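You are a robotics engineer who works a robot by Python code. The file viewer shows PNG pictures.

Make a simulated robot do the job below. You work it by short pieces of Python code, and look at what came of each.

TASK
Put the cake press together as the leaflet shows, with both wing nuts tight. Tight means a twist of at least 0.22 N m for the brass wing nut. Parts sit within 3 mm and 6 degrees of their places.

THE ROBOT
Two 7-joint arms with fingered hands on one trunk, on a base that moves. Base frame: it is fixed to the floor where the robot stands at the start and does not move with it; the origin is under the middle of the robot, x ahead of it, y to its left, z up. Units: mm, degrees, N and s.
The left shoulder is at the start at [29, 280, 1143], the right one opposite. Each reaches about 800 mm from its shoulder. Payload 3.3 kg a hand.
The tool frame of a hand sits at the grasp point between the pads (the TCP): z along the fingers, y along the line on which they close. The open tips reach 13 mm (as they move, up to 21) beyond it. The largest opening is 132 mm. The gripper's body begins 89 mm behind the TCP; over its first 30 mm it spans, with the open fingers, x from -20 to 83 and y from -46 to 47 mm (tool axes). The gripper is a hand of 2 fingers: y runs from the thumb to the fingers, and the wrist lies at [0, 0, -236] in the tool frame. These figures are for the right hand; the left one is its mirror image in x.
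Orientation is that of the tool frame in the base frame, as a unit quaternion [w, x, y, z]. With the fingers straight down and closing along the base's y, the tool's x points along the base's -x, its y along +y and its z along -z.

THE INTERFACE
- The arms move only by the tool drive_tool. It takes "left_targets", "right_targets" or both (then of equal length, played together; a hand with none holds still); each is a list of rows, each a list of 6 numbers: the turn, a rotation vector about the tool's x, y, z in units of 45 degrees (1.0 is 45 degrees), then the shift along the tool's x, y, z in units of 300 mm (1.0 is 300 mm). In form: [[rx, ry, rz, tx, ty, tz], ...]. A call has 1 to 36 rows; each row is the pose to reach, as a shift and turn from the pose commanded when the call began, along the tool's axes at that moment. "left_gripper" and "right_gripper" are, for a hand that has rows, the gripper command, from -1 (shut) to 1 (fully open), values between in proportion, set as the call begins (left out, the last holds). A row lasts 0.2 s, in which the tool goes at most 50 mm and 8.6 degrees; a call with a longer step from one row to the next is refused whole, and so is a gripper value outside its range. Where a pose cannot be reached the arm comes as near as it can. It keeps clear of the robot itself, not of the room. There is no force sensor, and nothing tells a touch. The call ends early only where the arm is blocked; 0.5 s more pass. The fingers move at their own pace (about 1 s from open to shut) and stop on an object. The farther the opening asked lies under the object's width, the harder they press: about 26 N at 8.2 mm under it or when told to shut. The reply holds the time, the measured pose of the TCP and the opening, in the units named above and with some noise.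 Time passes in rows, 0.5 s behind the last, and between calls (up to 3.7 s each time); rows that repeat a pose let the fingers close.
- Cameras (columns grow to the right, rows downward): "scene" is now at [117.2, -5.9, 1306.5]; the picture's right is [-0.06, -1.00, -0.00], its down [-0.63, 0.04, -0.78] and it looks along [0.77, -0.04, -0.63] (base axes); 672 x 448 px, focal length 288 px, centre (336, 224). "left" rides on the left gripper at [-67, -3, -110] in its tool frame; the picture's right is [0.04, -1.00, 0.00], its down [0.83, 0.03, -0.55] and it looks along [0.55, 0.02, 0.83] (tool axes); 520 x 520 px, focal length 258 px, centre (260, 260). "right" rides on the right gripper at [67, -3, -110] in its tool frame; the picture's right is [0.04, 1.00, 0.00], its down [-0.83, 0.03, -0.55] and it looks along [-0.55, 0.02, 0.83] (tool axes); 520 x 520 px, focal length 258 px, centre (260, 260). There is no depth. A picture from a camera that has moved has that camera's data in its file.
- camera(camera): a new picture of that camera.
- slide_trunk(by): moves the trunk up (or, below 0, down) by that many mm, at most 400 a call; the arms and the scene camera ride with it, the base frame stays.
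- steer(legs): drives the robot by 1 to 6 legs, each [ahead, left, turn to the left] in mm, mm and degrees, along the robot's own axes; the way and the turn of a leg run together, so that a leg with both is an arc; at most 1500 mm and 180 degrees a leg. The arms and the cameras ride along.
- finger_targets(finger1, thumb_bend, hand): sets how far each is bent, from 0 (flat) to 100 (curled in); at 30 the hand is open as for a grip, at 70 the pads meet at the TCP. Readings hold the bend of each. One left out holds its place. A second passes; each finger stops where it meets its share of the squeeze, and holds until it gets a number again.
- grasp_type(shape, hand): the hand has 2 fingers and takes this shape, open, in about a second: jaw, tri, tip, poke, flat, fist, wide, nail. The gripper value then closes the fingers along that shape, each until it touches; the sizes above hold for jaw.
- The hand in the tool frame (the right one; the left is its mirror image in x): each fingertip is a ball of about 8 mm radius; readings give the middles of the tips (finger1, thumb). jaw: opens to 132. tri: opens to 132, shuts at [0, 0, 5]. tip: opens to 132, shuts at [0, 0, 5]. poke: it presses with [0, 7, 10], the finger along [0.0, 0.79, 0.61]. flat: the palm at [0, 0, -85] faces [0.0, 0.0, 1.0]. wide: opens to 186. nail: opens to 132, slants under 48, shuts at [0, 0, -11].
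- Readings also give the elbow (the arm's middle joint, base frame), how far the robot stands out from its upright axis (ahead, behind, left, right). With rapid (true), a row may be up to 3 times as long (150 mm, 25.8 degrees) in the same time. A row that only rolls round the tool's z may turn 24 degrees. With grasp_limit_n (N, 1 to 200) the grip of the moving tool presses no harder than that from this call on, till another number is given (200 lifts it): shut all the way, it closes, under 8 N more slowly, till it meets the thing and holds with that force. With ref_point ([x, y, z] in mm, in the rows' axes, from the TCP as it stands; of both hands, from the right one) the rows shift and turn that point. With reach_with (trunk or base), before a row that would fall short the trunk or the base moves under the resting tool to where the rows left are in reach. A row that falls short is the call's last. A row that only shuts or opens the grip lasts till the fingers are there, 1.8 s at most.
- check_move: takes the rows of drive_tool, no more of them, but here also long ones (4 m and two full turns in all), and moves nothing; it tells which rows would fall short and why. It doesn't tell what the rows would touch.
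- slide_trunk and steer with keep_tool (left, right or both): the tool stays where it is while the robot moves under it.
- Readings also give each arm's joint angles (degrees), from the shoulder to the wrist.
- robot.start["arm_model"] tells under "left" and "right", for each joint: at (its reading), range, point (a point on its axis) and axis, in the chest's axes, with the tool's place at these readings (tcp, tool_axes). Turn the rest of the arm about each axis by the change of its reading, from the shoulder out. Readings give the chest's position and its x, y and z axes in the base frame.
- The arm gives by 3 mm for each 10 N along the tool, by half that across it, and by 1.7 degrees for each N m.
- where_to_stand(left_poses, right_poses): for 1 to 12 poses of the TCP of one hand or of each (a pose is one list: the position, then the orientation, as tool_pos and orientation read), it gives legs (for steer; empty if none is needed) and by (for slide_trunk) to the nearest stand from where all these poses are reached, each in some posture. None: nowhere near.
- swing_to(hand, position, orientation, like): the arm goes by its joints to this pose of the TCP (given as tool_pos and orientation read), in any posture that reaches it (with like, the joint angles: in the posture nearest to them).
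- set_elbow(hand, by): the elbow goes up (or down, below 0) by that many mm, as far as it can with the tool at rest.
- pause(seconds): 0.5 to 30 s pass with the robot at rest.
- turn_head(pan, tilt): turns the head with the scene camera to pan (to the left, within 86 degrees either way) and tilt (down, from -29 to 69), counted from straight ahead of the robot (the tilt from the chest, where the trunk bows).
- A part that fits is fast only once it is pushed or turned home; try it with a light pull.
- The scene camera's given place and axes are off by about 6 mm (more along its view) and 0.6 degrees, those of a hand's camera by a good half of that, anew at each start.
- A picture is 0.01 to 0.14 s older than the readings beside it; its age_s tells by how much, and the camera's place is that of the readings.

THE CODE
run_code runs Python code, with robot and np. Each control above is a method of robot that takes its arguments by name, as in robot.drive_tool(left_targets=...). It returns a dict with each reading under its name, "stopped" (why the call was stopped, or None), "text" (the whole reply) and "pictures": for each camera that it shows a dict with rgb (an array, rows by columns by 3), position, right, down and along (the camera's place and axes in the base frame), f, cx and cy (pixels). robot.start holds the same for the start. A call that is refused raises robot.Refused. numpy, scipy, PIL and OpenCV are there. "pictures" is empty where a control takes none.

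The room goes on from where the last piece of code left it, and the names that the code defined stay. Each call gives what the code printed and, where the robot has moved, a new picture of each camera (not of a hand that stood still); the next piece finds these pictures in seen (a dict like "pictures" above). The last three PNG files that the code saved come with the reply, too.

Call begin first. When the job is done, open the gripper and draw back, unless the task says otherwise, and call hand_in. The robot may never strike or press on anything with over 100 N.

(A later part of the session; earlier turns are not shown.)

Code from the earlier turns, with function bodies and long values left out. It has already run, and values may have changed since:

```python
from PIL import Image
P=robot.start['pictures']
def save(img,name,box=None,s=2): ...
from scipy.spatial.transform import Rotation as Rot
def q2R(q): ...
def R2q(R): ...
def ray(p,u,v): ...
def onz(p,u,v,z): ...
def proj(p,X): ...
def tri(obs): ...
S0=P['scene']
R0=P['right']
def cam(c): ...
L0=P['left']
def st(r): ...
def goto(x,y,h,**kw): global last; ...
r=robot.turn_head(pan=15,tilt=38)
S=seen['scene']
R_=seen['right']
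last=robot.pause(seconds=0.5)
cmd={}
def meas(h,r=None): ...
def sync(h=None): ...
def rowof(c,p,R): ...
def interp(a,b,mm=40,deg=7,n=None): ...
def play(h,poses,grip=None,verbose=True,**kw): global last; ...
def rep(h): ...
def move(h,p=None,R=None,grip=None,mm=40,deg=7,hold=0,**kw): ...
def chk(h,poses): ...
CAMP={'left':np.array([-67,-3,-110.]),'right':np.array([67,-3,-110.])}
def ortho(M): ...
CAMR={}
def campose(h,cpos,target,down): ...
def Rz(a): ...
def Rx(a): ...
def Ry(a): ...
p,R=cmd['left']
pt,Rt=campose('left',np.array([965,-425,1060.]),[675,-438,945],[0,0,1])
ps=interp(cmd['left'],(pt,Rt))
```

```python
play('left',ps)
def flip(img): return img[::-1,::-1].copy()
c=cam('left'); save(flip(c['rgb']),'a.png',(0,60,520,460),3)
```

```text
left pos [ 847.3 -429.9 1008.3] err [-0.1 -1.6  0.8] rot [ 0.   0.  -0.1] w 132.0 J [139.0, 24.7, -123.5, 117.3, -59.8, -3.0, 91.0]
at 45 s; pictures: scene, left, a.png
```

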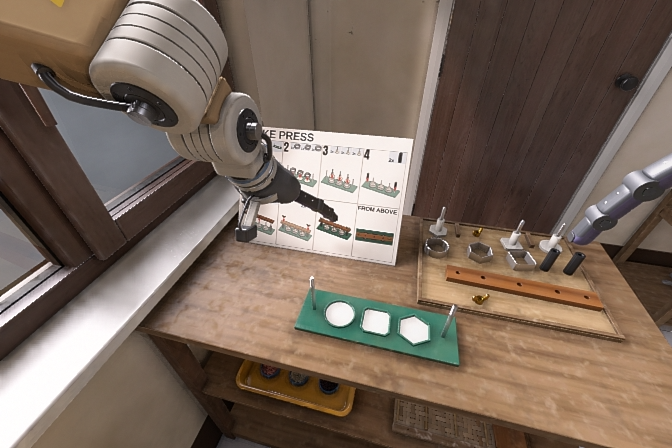

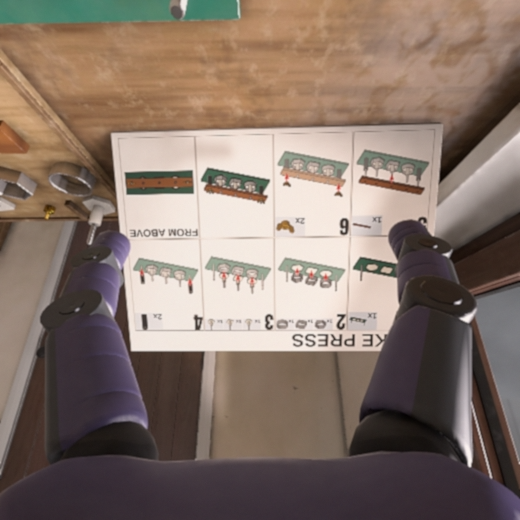

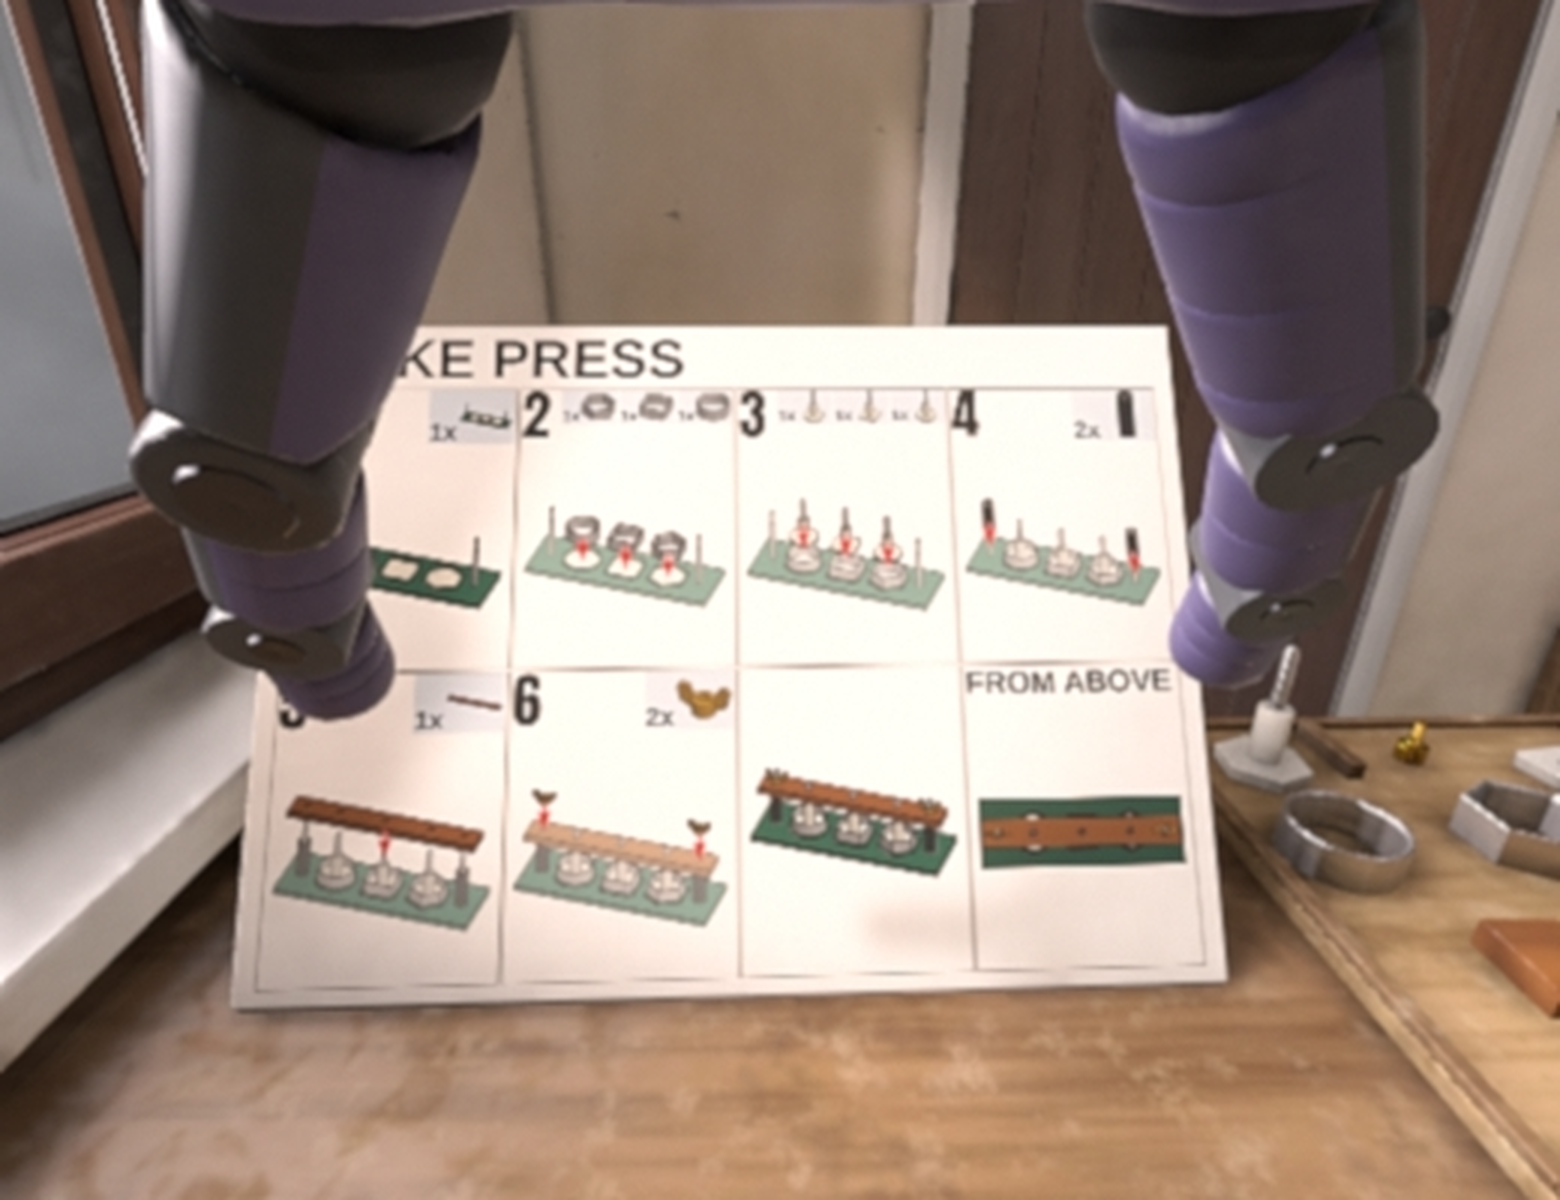

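```python
S=seen['scene'];L=seen['left']
BR=tri([(S,395,265),(L,111,133)]);TR=tri([(S,412,139),(L,131,351)]);BL=tri([(S,237,243),(L,442,124)])
print(BR,TR,BL)
BR,TR,BL=BR[0],TR[0],BL[0]
ex=(BR-BL);ey=TR-BR;nn=np.cross(ex,ey);nn/=np.linalg.norm(nn);print(nn,np.linalg.norm(ex),np.linalg.norm(ey))
```

```text
(array([ 696.178, -238.224,  783.085]), [7.5, 7.5]) (array([ 541.754, -250.774, 1047.202]), [4.8, 4.8]) (array([ 791.948, -605.889,  848.515]), [0.3, 0.3])
[0.817 0.3   0.492] 385.5261482983995 306.2058370022472
at 45 s; pictures: none, as the robot has not moved
```

```python
BR=onz(L,111,133,802);BL=onz(L,442,124,802);print(BR,BL,onz(S,395,265,802),onz(S,237,243,802))
ex=(BR-BL);W=np.linalg.norm(ex);ex/=W
o,d=ray(L,131,351);TR=o+d*((BR-o)@ex)/(d@ex);print(TR,W)
ey=TR-BR;H=np.linalg.norm(ey);ey/=H;nn=np.cross(ex,ey);print(nn,H)
ims=[]
for (a,b) in [(0.72,0.68),(0.3,0.68),(0.3,0.3),(0.72,0.3)]:
    tgt=BL+ex*W*a+ey*H*b
    pt,Rt=campose('left',tgt+nn*195,tgt,[0,0,1])
    print(pt,(pt-BL)@nn)
    ps=interp(cmd['left'],(pt,Rt)); print(chk('left',ps))
```

```text
[ 724.089 -254.685  802.   ] [ 754.222 -645.177  802.   ] [ 704.422 -237.465  802.   ] [ 749.512 -644.648  802.   ]
[ 584.679 -265.443 1045.127] 391.6522651146203
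[0.864 0.067 0.499] 280.46644340553036
[ 697.632 -364.691  995.605] 66.31655585608644
every row is in reach
left fingertips at the last pose, as now bent (base frame): [[687.0, -293.0, 993.0], [704.0, -441.0, 990.0]]
[ 710.287 -528.697  995.605] 66.31655585608635
every row is in reach
left fingertips at the last pose, as now bent (base frame): [[700.0, -457.0, 993.0], [716.0, -605.0, 991.0]]
[ 763.263 -524.609  903.217] 66.31655585608632
every row is in reach
left fingertips at the last pose, as now bent (base frame): [[752.0, -453.0, 901.0], [769.0, -601.0, 898.0]]
[ 750.607 -360.603  903.217] 66.31655585608641
every row is in reach
left fingertips at the last pose, as now bent (base frame): [[740.0, -289.0, 901.0], [757.0, -437.0, 898.0]]
at 45 s; pictures: scene
```

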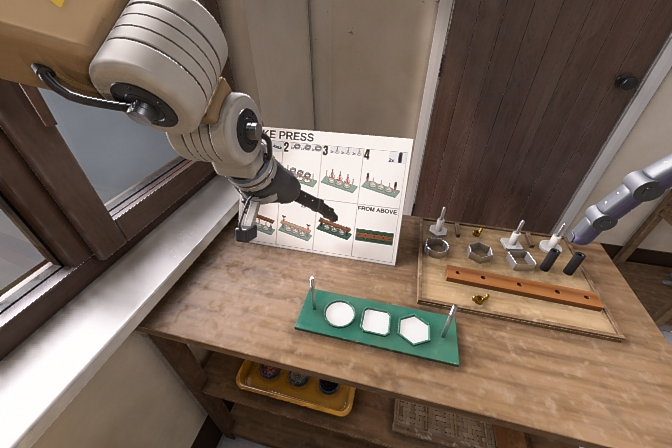

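```python
print(last['left_elbow'])
ims=[]
for (a,b) in [(0.7,0.68),(0.33,0.68),(0.33,0.32),(0.7,0.32)]:
    tgt=BL+ex*W*a+ey*H*b
    pt,Rt=campose('left',tgt+nn*195,tgt,[0,0,1])
    move('left',pt,Rt); print(last['left_elbow'])
    ims.append(flip(cam('left')['rgb']))
def mosaic(ims,name,box=None,s=2,cols=2):
    L_=[]
    for im in ims:
        im=Image.fromarray(im)
        if box: im=im.crop(box)
        L_.append(np.array(im.resize((int(im.width*s),int(im.height*s)),Image.LANCZOS)))
    while len(L_)%cols: L_.append(np.zeros_like(L_[0]))
    Image.fromarray(np.vstack([np.hstack(L_[i:i+cols]) for i in range(0,len(L_),cols)])).save(name)
mosaic([ims[1],ims[0]],'a.png',(100,130,420,360),2.8)
mosaic([ims[2],ims[3]],'b.png',(100,150,420,380),2.8)
move('left',[900,-420,1060])
```

```text
[1112.6, -587.0, 1332.7]
left pos [ 697.8 -371.9  997.2] err [-0.4  0.6  1.6] rot [ 0.1 -0.2  0.2] w 132.0 J [119.2, -7.2, -135.5, 42.8, -56.4, 31.3, 63.8]
[1040.6, -435.6, 1253.3]
left pos [ 708.6 -518.4  995.4] err [-0.8 -1.4 -0.2] rot [-0.  -0.1  0.2] w 132.0 J [120.5, 17.7, -125.7, 56.8, -60.7, 18.9, 48.0]
[1049.9, -558.9, 1265.5]
left pos [ 759.6 -513.6  907.6] err [ 0.  -0.5 -0.5] rot [-0.1  0.2  0.2] w 132.0 J [114.5, 29.8, -121.1, 83.2, -57.1, -0.9, 58.7]
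[1063.7, -615.5, 1229.2]
left pos [ 749.  -368.1  906.4] err [ 0.6  0.5 -1.7] rot [-0.1 -0.1  0.3] w 132.0 J [111.0, 6.6, -116.4, 70.9, -62.6, 0.6, 70.8]
[1026.7, -500.0, 1224.6]
left pos [ 900.8 -420.2 1060.9] err [ 0.8 -0.2  0.9] rot [0.1 0.2 0.2] w 132.0 J [146.0, 25.6, -113.8, 116.6, -69.8, 16.2, 93.0]
at 53 s; pictures: scene, left, a.png, b.png
```

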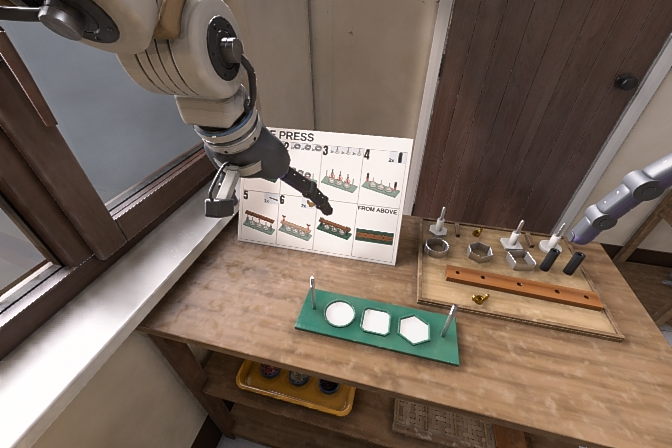

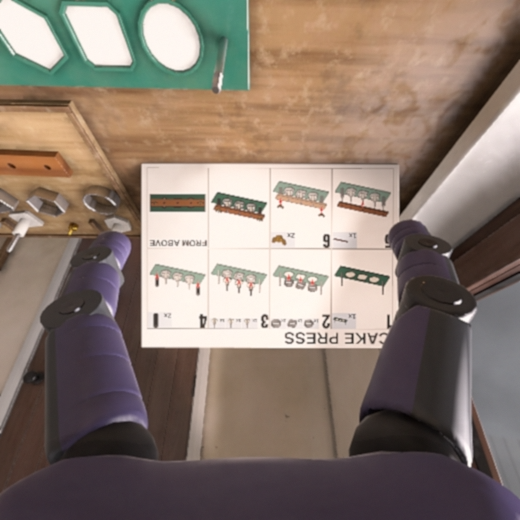

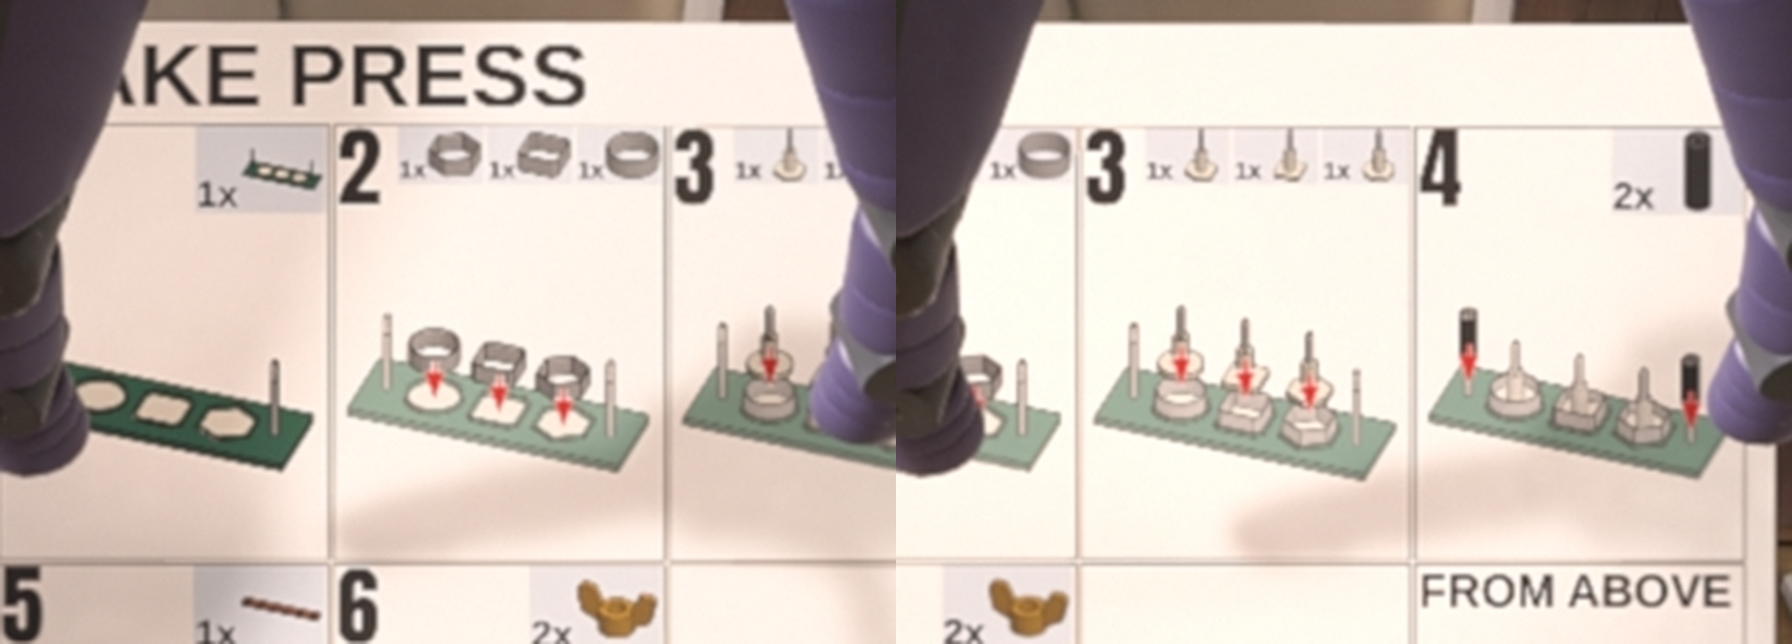

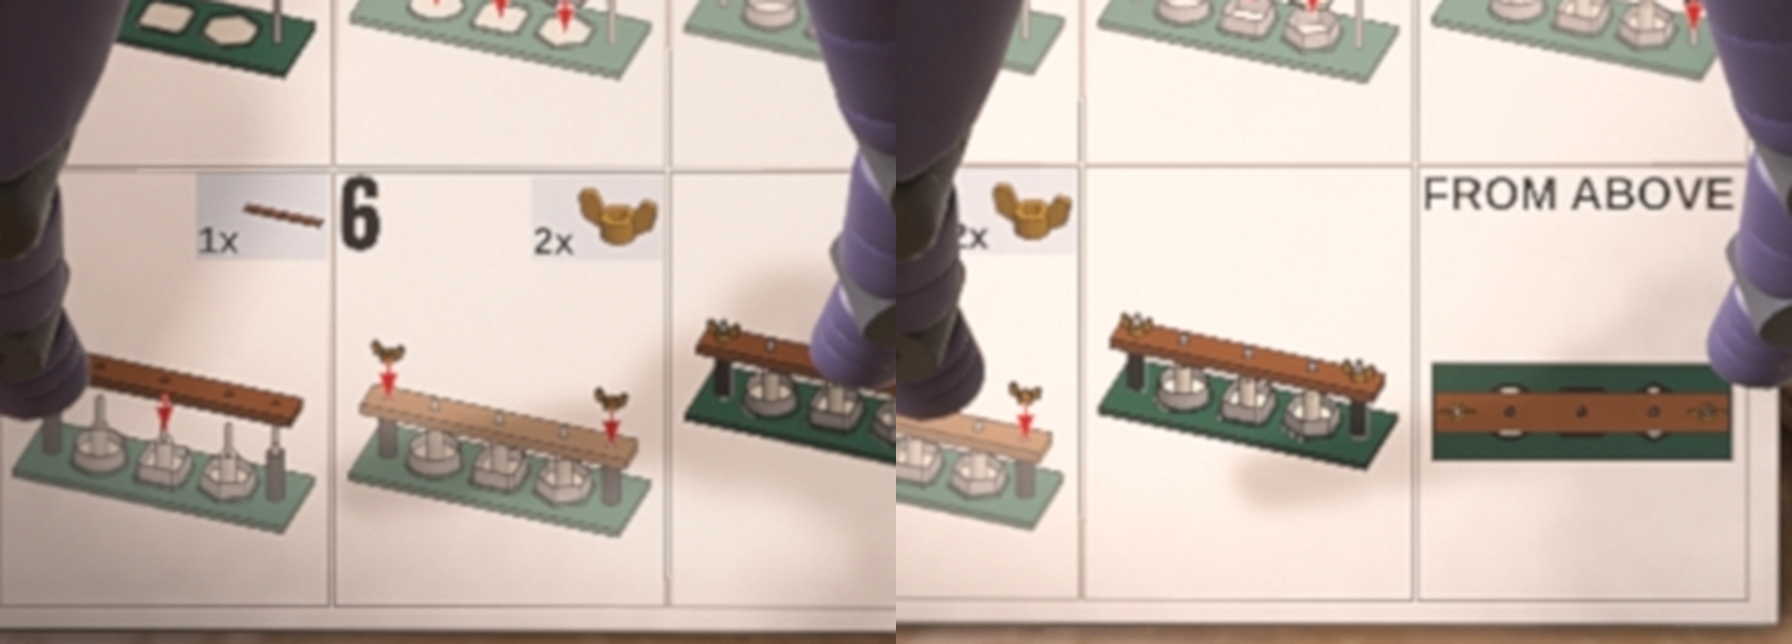

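```python
rough={}
for n,(u,v,z) in dict(pl_hex=(283,243,812),pl_sq=(372,250,812),pl_rd=(421,244,812),nut1=(335,240,815),nut2=(312,320,815),rg_rd=(279,276,825),rg_hex=(327,273,825),rg_sq=(369,275,825),barL=(297,302,818)).items():
    rough[n]=onz(R0,u,v,z)
for n,(u,v,z) in dict(sl1=(262,242,860),sl2=(283,241,860),barR=(265,233,818)).items(): rough[n]=onz(S0,u,v,z)
rough['postR']=np.array([868,-125,900.]);rough['postL']=np.array([883,-377,900.])
for k,v in rough.items(): print(k,v)
AM=robot.start['arm_model']
def fk(h,q,full=False):
    m=AM[h];T=np.eye(4);pts=[]
    for a,p,ax,qq in zip(m['at'],m['point'],m['axis'],q):
        ax=np.array(ax)/np.linalg.norm(ax);Rj=Rot.from_rotvec(ax*np.radians(qq-a)).as_matrix();Tj=np.eye(4);Tj[:3,:3]=Rj;Tj[:3,3]=p-Rj@np.array(p)
        pts.append(T[:3,:3]@np.array(p)+T[:3,3]);T=T@Tj
    pos=T[:3,:3]@np.array(m['tcp'])+T[:3,3];R=T[:3,:3]@np.array(m['tool_axes']).T
    return (pos,R,pts) if full else (pos,R)
def chest(r=None):
    r=r or last
    return np.array(r['chest position']),np.array(r['chest axes']).T
for h in ['left','right']:
    cp,cR=chest();p,R=fk(h,last[h+'_joint angles']);print(cp+cR@p-meas(h)[0],Rot.from_matrix(ortho(cR@R)@meas(h)[1].T).as_rotvec(degrees=True))
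def Rdown(yaw):  # fingers down; yaw = heading of the tool's -x (the way the right camera looks)
    return Rz(yaw)@np.diag([-1.,1,-1])
poses=[list(map(float,rough[k]))+R2q(Rdown(183)) for k in ['pl_hex','pl_rd','sl1','postL','postR']]
print(robot.where_to_stand(right_poses=poses)['text'])
print(robot.where_to_stand(right_poses=poses[:1])['text'])
```

```text
pl_hex [ 538.256 -152.945  812.   ]
pl_sq [547.259  26.073 812.   ]
pl_rd [529.776 118.549 812.   ]
nut1 [525.915 -53.379 815.   ]
nut2 [746.177 -64.72  815.   ]
rg_rd [ 609.649 -155.873  825.   ]
rg_hex [598.043 -57.856 825.   ]
rg_sq [599.712  29.854 825.   ]
barL [ 686.831 -108.372  818.   ]
sl1 [610.266 134.751 860.   ]
sl2 [610.851  87.156 860.   ]
barR [690.857 145.057 818.   ]
postR [ 868. -125.  900.]
postL [ 883. -377.  900.]
[ 2.224 -1.71   2.799] [ 0.085  0.263 -0.06 ]
[ 2.832 -1.122  2.077] [0.028 0.242 0.205]
legs: [[0.0, -300.0, 0.0], [0.0, 0.0, 90.0]]
by: -100.0
legs: [[0.0, 0.0, 60.0]]
by: -100.0
at 53 s; pictures: scene
```

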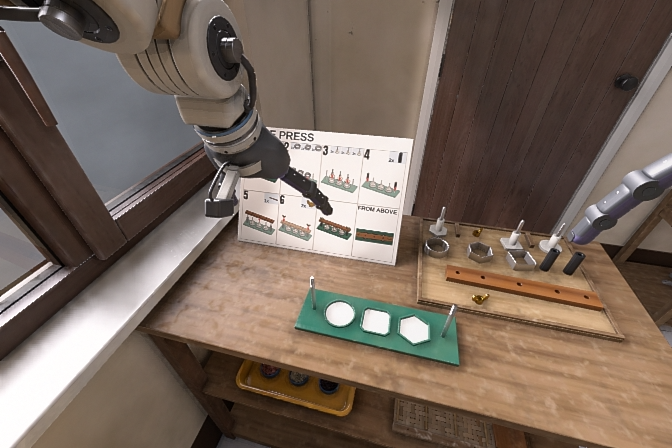

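```python
from scipy.optimize import least_squares
def ik(h,p,R,q0,freeyaw=False,wreg=0.02):
    rg=np.array(AM[h]['range']);mid=rg.mean(1);half=(rg[:,1]-rg[:,0])/2
    def f(q):
        pp,RR=fk(h,q)
        er=(RR[:,2]-R[:,2])*57.3 if freeyaw else Rot.from_matrix(ortho(RR)@R.T).as_rotvec(degrees=True)
        return np.r_[pp-p,er*3,wreg*30*((q-mid)/half)**3]
    s=least_squares(f,np.clip(q0,rg[:,0]+1,rg[:,1]-1),bounds=(rg[:,0],rg[:,1]),max_nfev=60)
    return s.x,np.linalg.norm(s.fun[:6]),np.min(np.minimum(s.x-rg[:,0],rg[:,1]-s.x)[:6])
import time
tl=Ry(-2.57)
def evalstand(bx,by,hd,cz,keys,zs=(815,990)):
    cR=Rz(hd)@tl;cp=np.array([bx,by,cz])+Rz(hd)@np.array([13,0,0.]);out=[]
    for k in keys:
        for z in zs:
            t=np.r_[rough[k][:2],z]
            q,e,m=ik('right',cR.T@(t-cp),cR.T@Rdown(183),np.array([100,40,-100,80,-50,20,0.]),True)
            out.append((k,z,round(e,1),round(m),q.round(0)))
    return out
t0=time.time()
for stand in [(1250,100,-87,1143),(1250,150,-87,1200),(1250,50,-87,1250)]:
    print(stand)
    for o in evalstand(*stand,['pl_hex','pl_rd','sl1','nut2','postL','postR']): print('  ',o)
print(time.time()-t0)
```

```text
(1250, 100, -87, 1143)
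   ('pl_hex', 815, np.float64(0.0), 2, array([  94.,   83., -109.,   43.,  -82.,   10.,  -17.]))
   ('pl_hex', 990, np.float64(0.0), 18, array([-21., 129., -34.,  61., -56.,  58.,  21.]))
   ('pl_rd', 815, np.float64(0.0), 23, array([  46.,  124., -108.,   80.,  -39.,   30.,  -14.]))
   ('pl_rd', 990, np.float64(0.0), 7, array([ 25., 140., -86.,  78., -53.,  51.,   9.]))
   ('sl1', 815, np.float64(0.0), 16, array([  25.,  131., -114.,  106.,   -9.,   20.,    1.]))
   ('sl1', 990, np.float64(9.1), 0, array([ 48., 147., -72.,  94., -84.,  32., -12.]))
   ('nut2', 815, np.float64(0.0), 11, array([ 31., 116., -66., 133., -55.,  -3.,  25.]))
   ('nut2', 990, np.float64(0.0), 8, array([ 33., 139., -34., 134., -69.,  34.,  23.]))
   ('postL', 815, np.float64(0.0), 16, array([ 100.,   39., -123.,   74.,  -68.,   16.,  -19.]))
   ('postL', 990, np.float64(0.0), 5, array([ 129.,   29., -142.,   73.,  -73.,   42.,  -26.]))
   ('postR', 815, np.float64(2.2), 0, array([ 128.,   75., -147.,  144.,  -72.,   -7.,   60.]))
   ('postR', 990, np.float64(11.0), 0, array([ 170.,   63., -144.,  144.,  -84.,   39.,    7.]))
(1250, 150, -87, 1200)
   ('pl_hex', 815, np.float64(0.0), 16, array([  79.,   65., -131.,   26.,  -60.,   40.,  -31.]))
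   ('pl_hex', 990, np.float64(0.0), 23, array([-39., 124., -20.,  54., -50.,  56.,  24.]))
   ('pl_rd', 815, np.float64(0.0), 34, array([  50.,  113., -113.,   76.,  -35.,   26.,  -57.]))
   ('pl_rd', 990, np.float64(0.0), 14, array([ 26., 133., -83.,  83., -48.,  42.,  11.]))
   ('sl1', 815, np.float64(0.0), 22, array([  51.,  125., -113.,  102.,  -34.,   10.,    2.]))
   ('sl1', 990, np.float64(0.0), 1, array([ 39., 146., -82., 108., -56.,  29.,   3.]))
   ('nut2', 815, np.float64(0.0), 24, array([ 26., 100., -61., 120., -58.,  -8.,  24.]))
   ('nut2', 990, np.float64(0.0), 14, array([ 17., 129., -32., 130., -61.,  23.,  24.]))
   ('postL', 815, np.float64(0.0), 18, array([  85.,   23., -124.,   38.,  -66.,   26.,  -26.]))
   ('postL', 990, np.float64(0.0), 4, array([ 113.,   22., -143.,   51.,  -71.,   45.,  -29.]))
   ('postR', 815, np.float64(0.0), 13, array([  86.,   72., -112.,  127.,  -71.,  -14.,   23.]))
   ('postR', 990, np.float64(0.0), 0, array([ 147.,   68., -135.,  138.,  -84.,   22.,    6.]))
(1250, 50, -87, 1250)
   ('pl_hex', 815, np.float64(0.0), 29, array([ 31.,  86., -74.,  53., -55.,  20.,  21.]))
   ('pl_hex', 990, np.float64(0.0), 30, array([ -3., 117., -46.,  75., -51.,  37.,  16.]))
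   ('pl_rd', 815, np.float64(0.0), 15, array([  95.,  124., -132.,   55.,  -57.,   16.,  -24.]))
   ('pl_rd', 990, np.float64(0.0), 13, array([  41.,  134., -105.,   79.,  -42.,   39.,   -2.]))
   ('sl1', 815, np.float64(0.0), 10, array([  71.,  132., -137.,   89.,  -32.,   11.,  -22.]))
   ('sl1', 990, np.float64(0.0), 10, array([  11.,  137., -123.,  105.,   12.,   31.,    5.]))
   ('nut2', 815, np.float64(0.0), 20, array([ 20., 105., -88., 124., -25., -17.,  17.]))
   ('nut2', 990, np.float64(0.0), 2, array([ 38., 135., -66., 142., -56.,   9.,  28.]))
   ('postL', 815, np.float64(0.0), 20, array([  79.,   46., -110.,   80.,  -64.,   -1.,   15.]))
   ('postL', 990, np.float64(0.0), 13, array([ 117.,   46., -129.,   96.,  -71.,   18.,  -20.]))
   ('postR', 815, np.float64(0.0), 8, array([ 41.,  81., -86., 136., -63., -34.,  29.]))
   ('postR', 990, np.float64(34.8), 0, array([-18., 147., -28., 144., -19.,  14.,  60.]))
3.8338894844055176
at 53 s; pictures: none, as the robot has not moved
```

```python
print('edge',onz(R_,74,123,803),onz(R_,300,127,803),onz(R_,515,131,803))
print('leg foot',onz(R_,195,107,0))
print('wheel',tri([(L0,280,111),(R0,316,82)]))
for z in (150,200,250,300): print(z,onz(L0,215,140,z),onz(L0,346,135,z),onz(R0,247,50,z),onz(R0,410,45,z))
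bh=last['robot x, y, heading'][2]
bp=np.r_[last['robot x, y, heading'][:2],0]
move('left',bp+Rz(bh)@np.array([280,130,1142.]),Rdown(bh+180))
```

```text
edge [959.068 277.389 803.   ] [982.53  -71.049 803.   ] [1004.975 -408.445  803.   ]
leg foot [942.386 259.227   0.   ]
wheel (array([262.079,  -6.227, 115.401]), [2.2, 2.2])
150 [178.462 249.759 150.   ] [ 175.205 -260.205  150.   ] [ 182.616 -255.414  150.   ] [148.434 282.041 150.   ]
200 [185.863 241.441 200.   ] [ 182.754 -245.388  200.   ] [ 187.38  -253.269  200.   ] [154.748 259.818 200.   ]
250 [193.264 233.122 250.   ] [ 190.303 -230.57   250.   ] [ 192.144 -251.124  250.   ] [161.062 237.595 250.   ]
300 [200.665 224.803 300.   ] [ 197.852 -215.753  300.   ] [ 196.909 -248.979  300.   ] [167.377 215.373 300.   ]
left pos [1045.9 -343.1 1142. ] err [ 0.1 -1.3  0. ] rot [ 0.1  0.  -0.1] w 132.0 J [160.8, 12.8, -108.8, 102.5, -73.5, 64.2, 87.6]
at 55 s; pictures: scene, left
```

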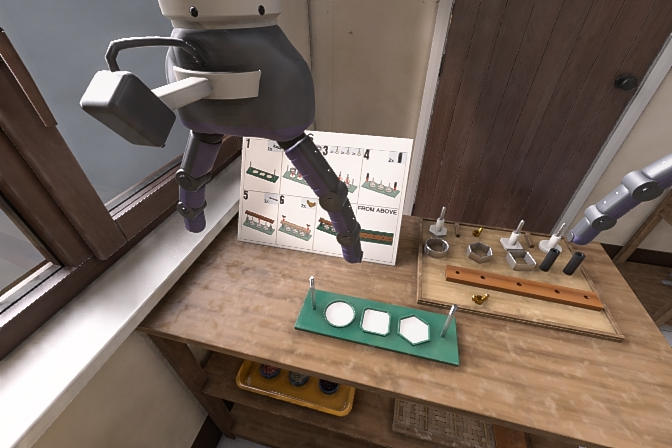

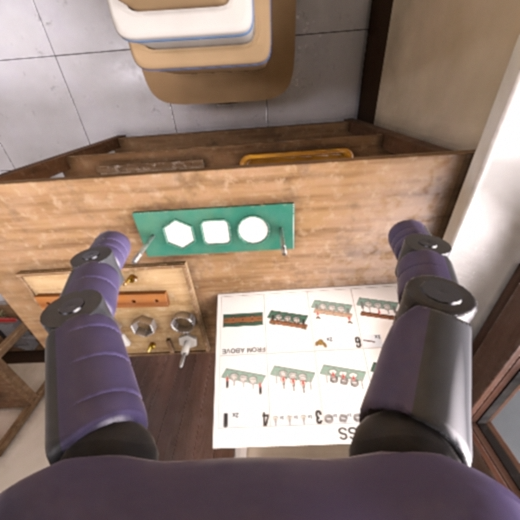

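```python
last=robot.slide_trunk(by=90); st(last)
last=goto(1372,100,-177.7)
last=goto(1372,100,-86.2)
last=robot.turn_head(pan=-70,tilt=50); sync()
```

```text
stopped: None | t 56.2 | base [1320.4, -200.7, -177.7] | chest [1315.0, -198.6, 1232.1] | out [404.0, 310.0, 372.0, 389.0]
stopped: None | t 59.3 | base [1372.7, 100.1, -177.3] | chest [1366.5, 103.2, 1231.9] | out [403.0, 309.0, 371.0, 390.0]
stopped: None | t 64.1 | base [1373.2, 101.3, -86.2] | chest [1373.0, 95.4, 1232.0] | out [403.0, 308.0, 372.0, 389.0]
at 66 s; pictures: scene, right, left
```

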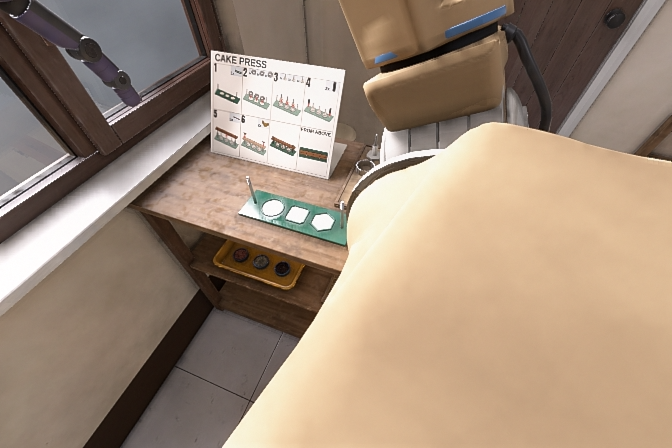

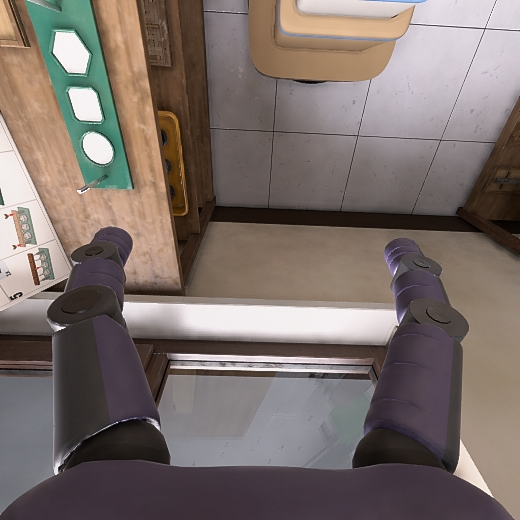

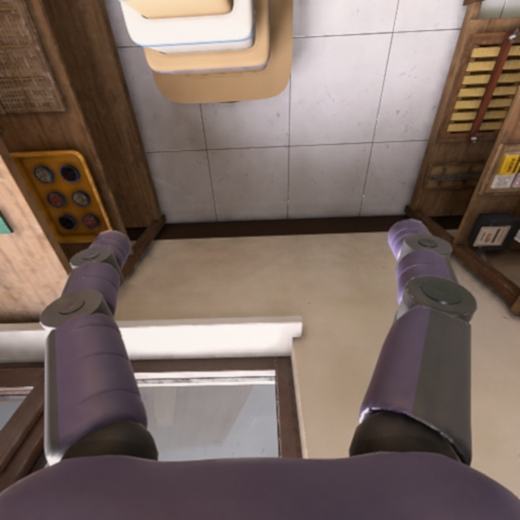

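```python
c=seen['right']
for z in (100,200,300): print(z,onz(c,247,40,z),onz(c,206,40,z))
print(onz(c,215,205,0), onz(c,135,0,803),onz(c,184,290,803))
last=goto(1268,140,-86.2); sync()
```

```text
100 [1124.742  -54.109  100.   ] [974.526 -70.461 100.   ]
200 [1129.634  -65.774  200.   ] [991.512 -80.81  200.   ]
300 [1134.525  -77.439  300.   ] [1008.497  -91.158  300.   ]
[1001.71  -750.081    0.   ] [ 988.371 -108.397  803.   ] [1031.229 -672.397  803.   ]
stopped: None | t 68.3 | base [1267.5, 139.3, -86.3] | chest [1266.0, 134.1, 1232.4] | out [402.0, 296.0, 371.0, 391.0]
at 68 s; pictures: scene, right, left
```

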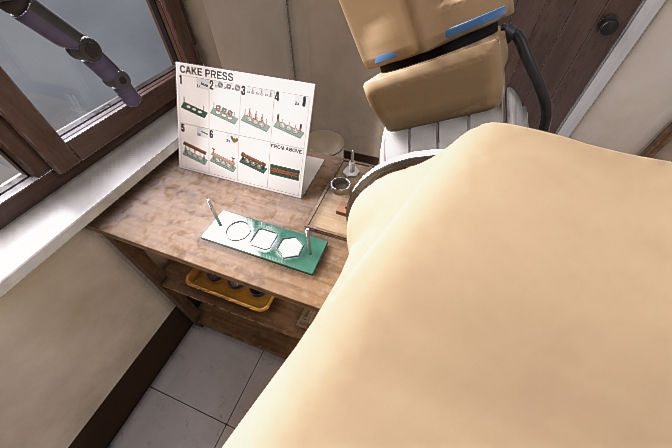

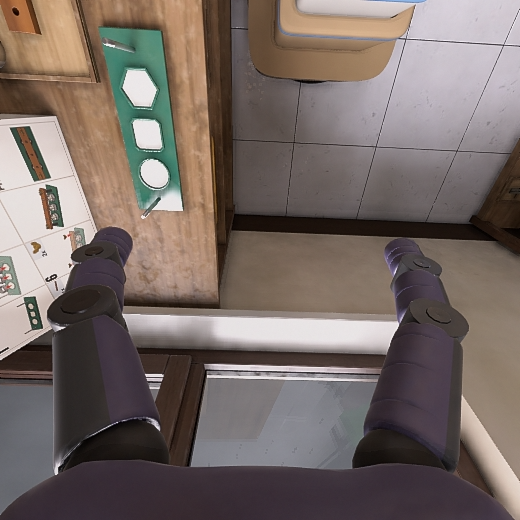

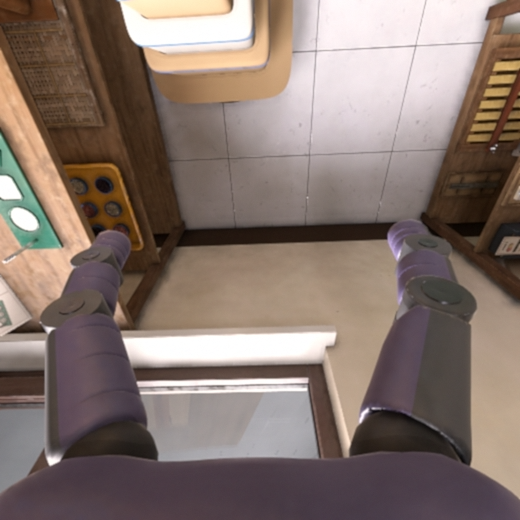

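```python
SN=[]
def snap(h='right',tag=''):
    global last
    r=robot.camera(camera=h); c=dict(r['pictures'][h]); 
    if h+'_tool_pos' in r: c['tool']=meas(h,r)
    elif h!='scene': c['tool']=meas(h)
    c['tag']=tag;c['h']=h; SN.append(c); return c
r=robot.camera(camera='right'); print(r.keys())
ps=interp(cmd['right'],(np.array([890,-250,990.]),Rdown(184)))
print(chk('right',ps))
play('right',ps,hold=0) if False else play('right',ps)
c=snap()
```

```text
dict_keys(['stopped', 'text', 'taken', 'pictures'])
every row is in reach
right fingertips at the last pose, as now bent (base frame): [[896.0, -323.0, 986.0], [885.0, -176.0, 986.0]]
right pos [ 891.5 -249.4  991.4] err [1.5 0.6 1.4] rot [0.1 0.1 0.1] w 132.2 J [131.0, 52.3, -134.3, 107.8, -72.7, 18.7, 139.0]
at 72 s; pictures: scene, right
```

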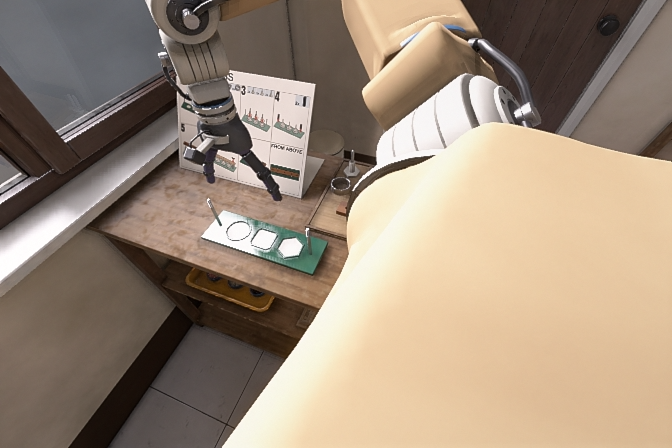

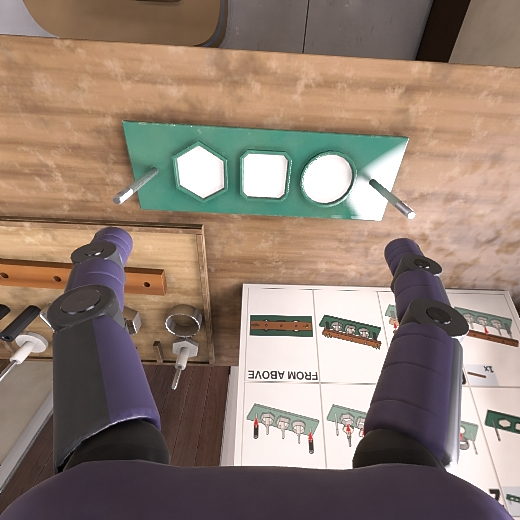

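```python
def yaw_of(R): return np.degrees(np.arctan2(-R[1,0],-R[0,0]))%360
def goyaw(h,p,yaw,y0=None,mm=40,**kw):
    # straight line, fingers down, turning by the given signed way from the present yaw
    p0,R0_=cmd[h]; p=np.array(p,float)
    ya=yaw_of(R0_); j7=last[h+'_joint angles'][6]
    d=(yaw-ya+180)%360-180
    sg=-1 if h=='right' else 1
    if abs(j7+sg*d)>165:
        d2=d-360*np.sign(d)
        if abs(j7+sg*d2)<abs(j7+sg*d): d=d2
    n=max(1,int(np.ceil(max(np.linalg.norm(p-p0)/mm,abs(d)/8))))
    ps=[(p0+(p-p0)*k/n,Rdown(ya+d*k/n)) for k in range(1,n+1)]
    return play(h,ps,**kw)
for p,y in [([860,-250,945],184),([900,-200,950],230),([890,-260,960],274),([900,-290,950],320),([910,-250,950],364),([900,-220,960],410),([890,-230,960],454)]:
    goyaw('right',p,y); snap(tag='base')
mosaic([c['rgb'] for c in SN],'a.png',None,0.9,4)
```

```text
right pos [ 860.9 -249.5  946.2] err [0.9 0.5 1.2] rot [0.2 0.  0.2] w 132.2 J [124.2, 56.7, -134.8, 103.9, -70.4, 13.2, 132.2]
right pos [ 899.9 -199.   950.8] err [-0.1  1.   0.8] rot [ 0.1 -0.2  0.6] w 132.2 J [125.8, 60.3, -130.2, 122.2, -73.6, 9.2, 100.8]
right pos [ 889.6 -260.7  961.2] err [-0.4 -0.7  1.2] rot [ 0.1 -0.2  0.1] w 132.2 J [123.9, 52.4, -132.3, 104.3, -70.4, 15.2, 46.9]
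right pos [ 900.  -289.8  951.4] err [0.  0.2 1.4] rot [ 0.2 -0.2  0.2] w 132.2 J [119.5, 46.2, -132.1, 95.5, -67.5, 17.4, -0.7]
right pos [ 912.  -249.9  953. ] err [2.  0.1 3. ] rot [-0.1 -0.   0.4] w 132.2 J [122.4, 51.3, -131.1, 109.4, -69.0, 12.5, -37.0]
right pos [ 900.7 -218.8  961.6] err [0.7 1.2 1.6] rot [ 0.  -0.1  0.2] w 132.2 J [127.7, 56.5, -133.0, 116.9, -71.3, 12.3, -81.2]
right pos [ 890.1 -230.5  961.3] err [ 0.1 -0.5  1.3] rot [ 0.3 -0.2  0.5] w 132.2 J [127.9, 56.0, -134.6, 113.1, -70.6, 13.3, -128.9]
at 83 s; pictures: scene, right, a.png
```

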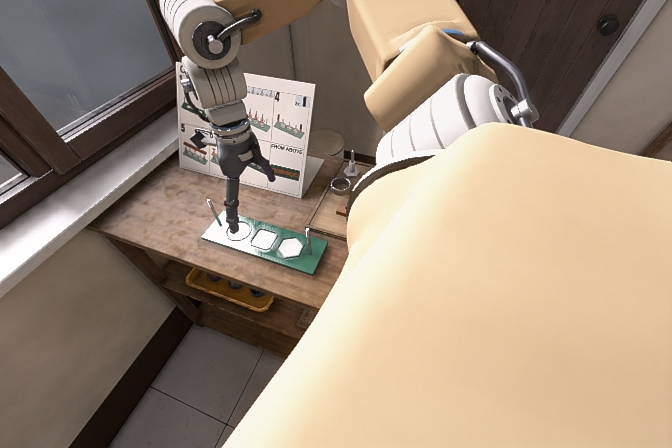

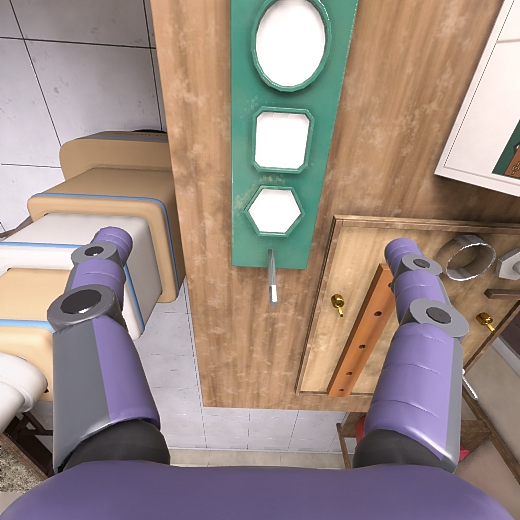

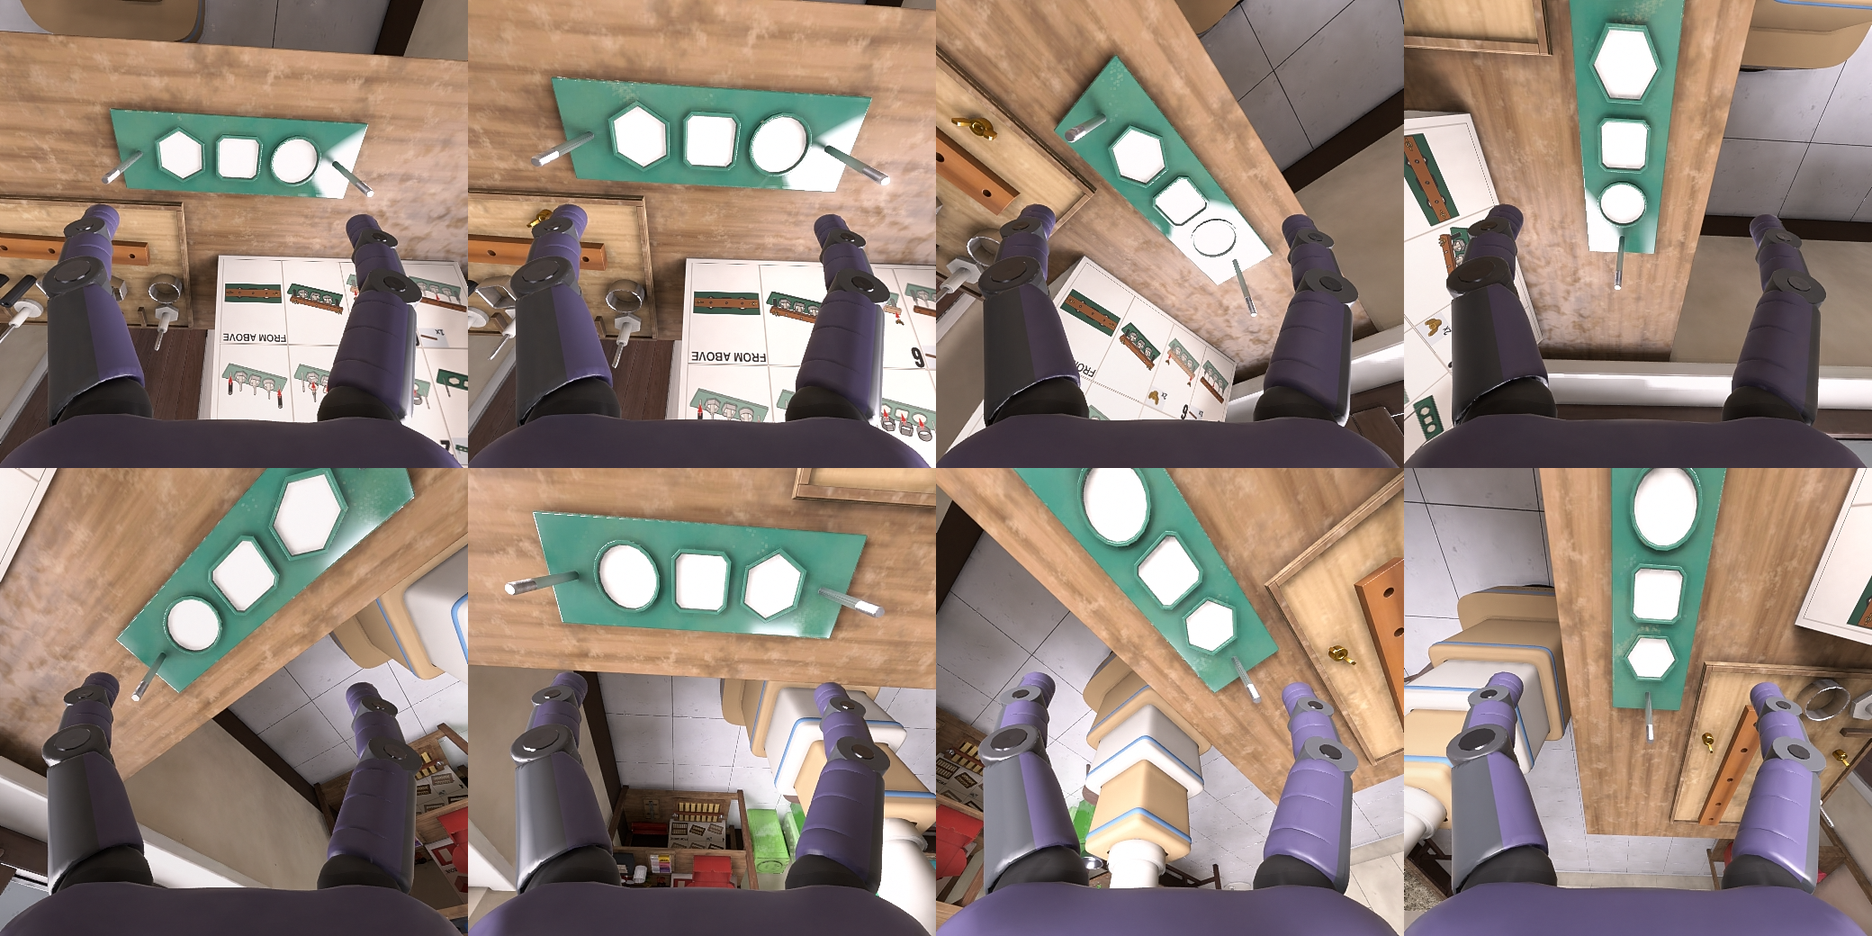

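```python
n0=len(SN)
for p,y in [([760,-90,950],364),([680,-70,950],274),([660,-80,950],184),([560,-90,950],184),([570,40,950],184),([660,70,950],184),([600,40,950],274),([600,40,950],364)]:
    goyaw('right',p,y); snap(tag='tray')
    if last['stopped']: break
mosaic([c['rgb'] for c in SN[n0:]],'a.png',None,0.9,4)
```

```text
right pos [ 818.8 -152.8  957.3] err [ 58.8 -62.8   7.3] rot [ 0.2 -0.1 40.3] w 132.2 J [145.7, 79.0, -144.4, 123.3, -85.0, 7.4, -90.3]
right pos [ 744.2 -189.7  956.3] err [  64.2 -119.7    6.3] rot [ 0.  -0.2 40.3] w 132.2 J [141.3, 77.8, -144.1, 99.4, -84.0, 8.5, -23.0]
right pos [ 736.4 -211.8  956.6] err [  76.4 -131.8    6.6] rot [ 0.2 -0.1 40.4] w 132.2 J [133.6, 73.8, -138.5, 92.0, -82.8, 10.4, 63.5]
right pos [ 667.5 -283.9  955.5] err [ 107.5 -193.9    5.5] rot [ 0.4 -0.2 40.8] w 132.2 J [113.7, 52.7, -144.7, 45.2, -73.0, 34.9, 40.4]
right pos [ 590.7 -178.7  955.8] err [  20.7 -218.7    5.8] rot [ 0.1  0.  40.7] w 132.2 J [126.1, 73.0, -141.1, 49.3, -83.2, 18.3, 22.2]
right pos [ 596.8 -167.5  954.1] err [ -63.2 -237.5    4.1] rot [ 0.2  0.  40.7] w 132.2 J [132.4, 76.9, -142.5, 55.6, -85.2, 13.5, 24.4]
right pos [ 579.8 -208.8  955.7] err [ -20.2 -248.8    5.7] rot [ 0.2  0.1 12.3] w 132.2 J [106.4, 58.0, -146.1, 23.3, -79.1, 42.2, -46.9]
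right pos [ 579.9 -208.7  955.9] err [ -20.1 -248.7    5.9] rot [-0.1  0.1 12.4] w 132.2 J [106.1, 58.2, -145.9, 23.2, -78.7, 42.5, -136.9]
at 99 s; pictures: scene, right, a.png
```

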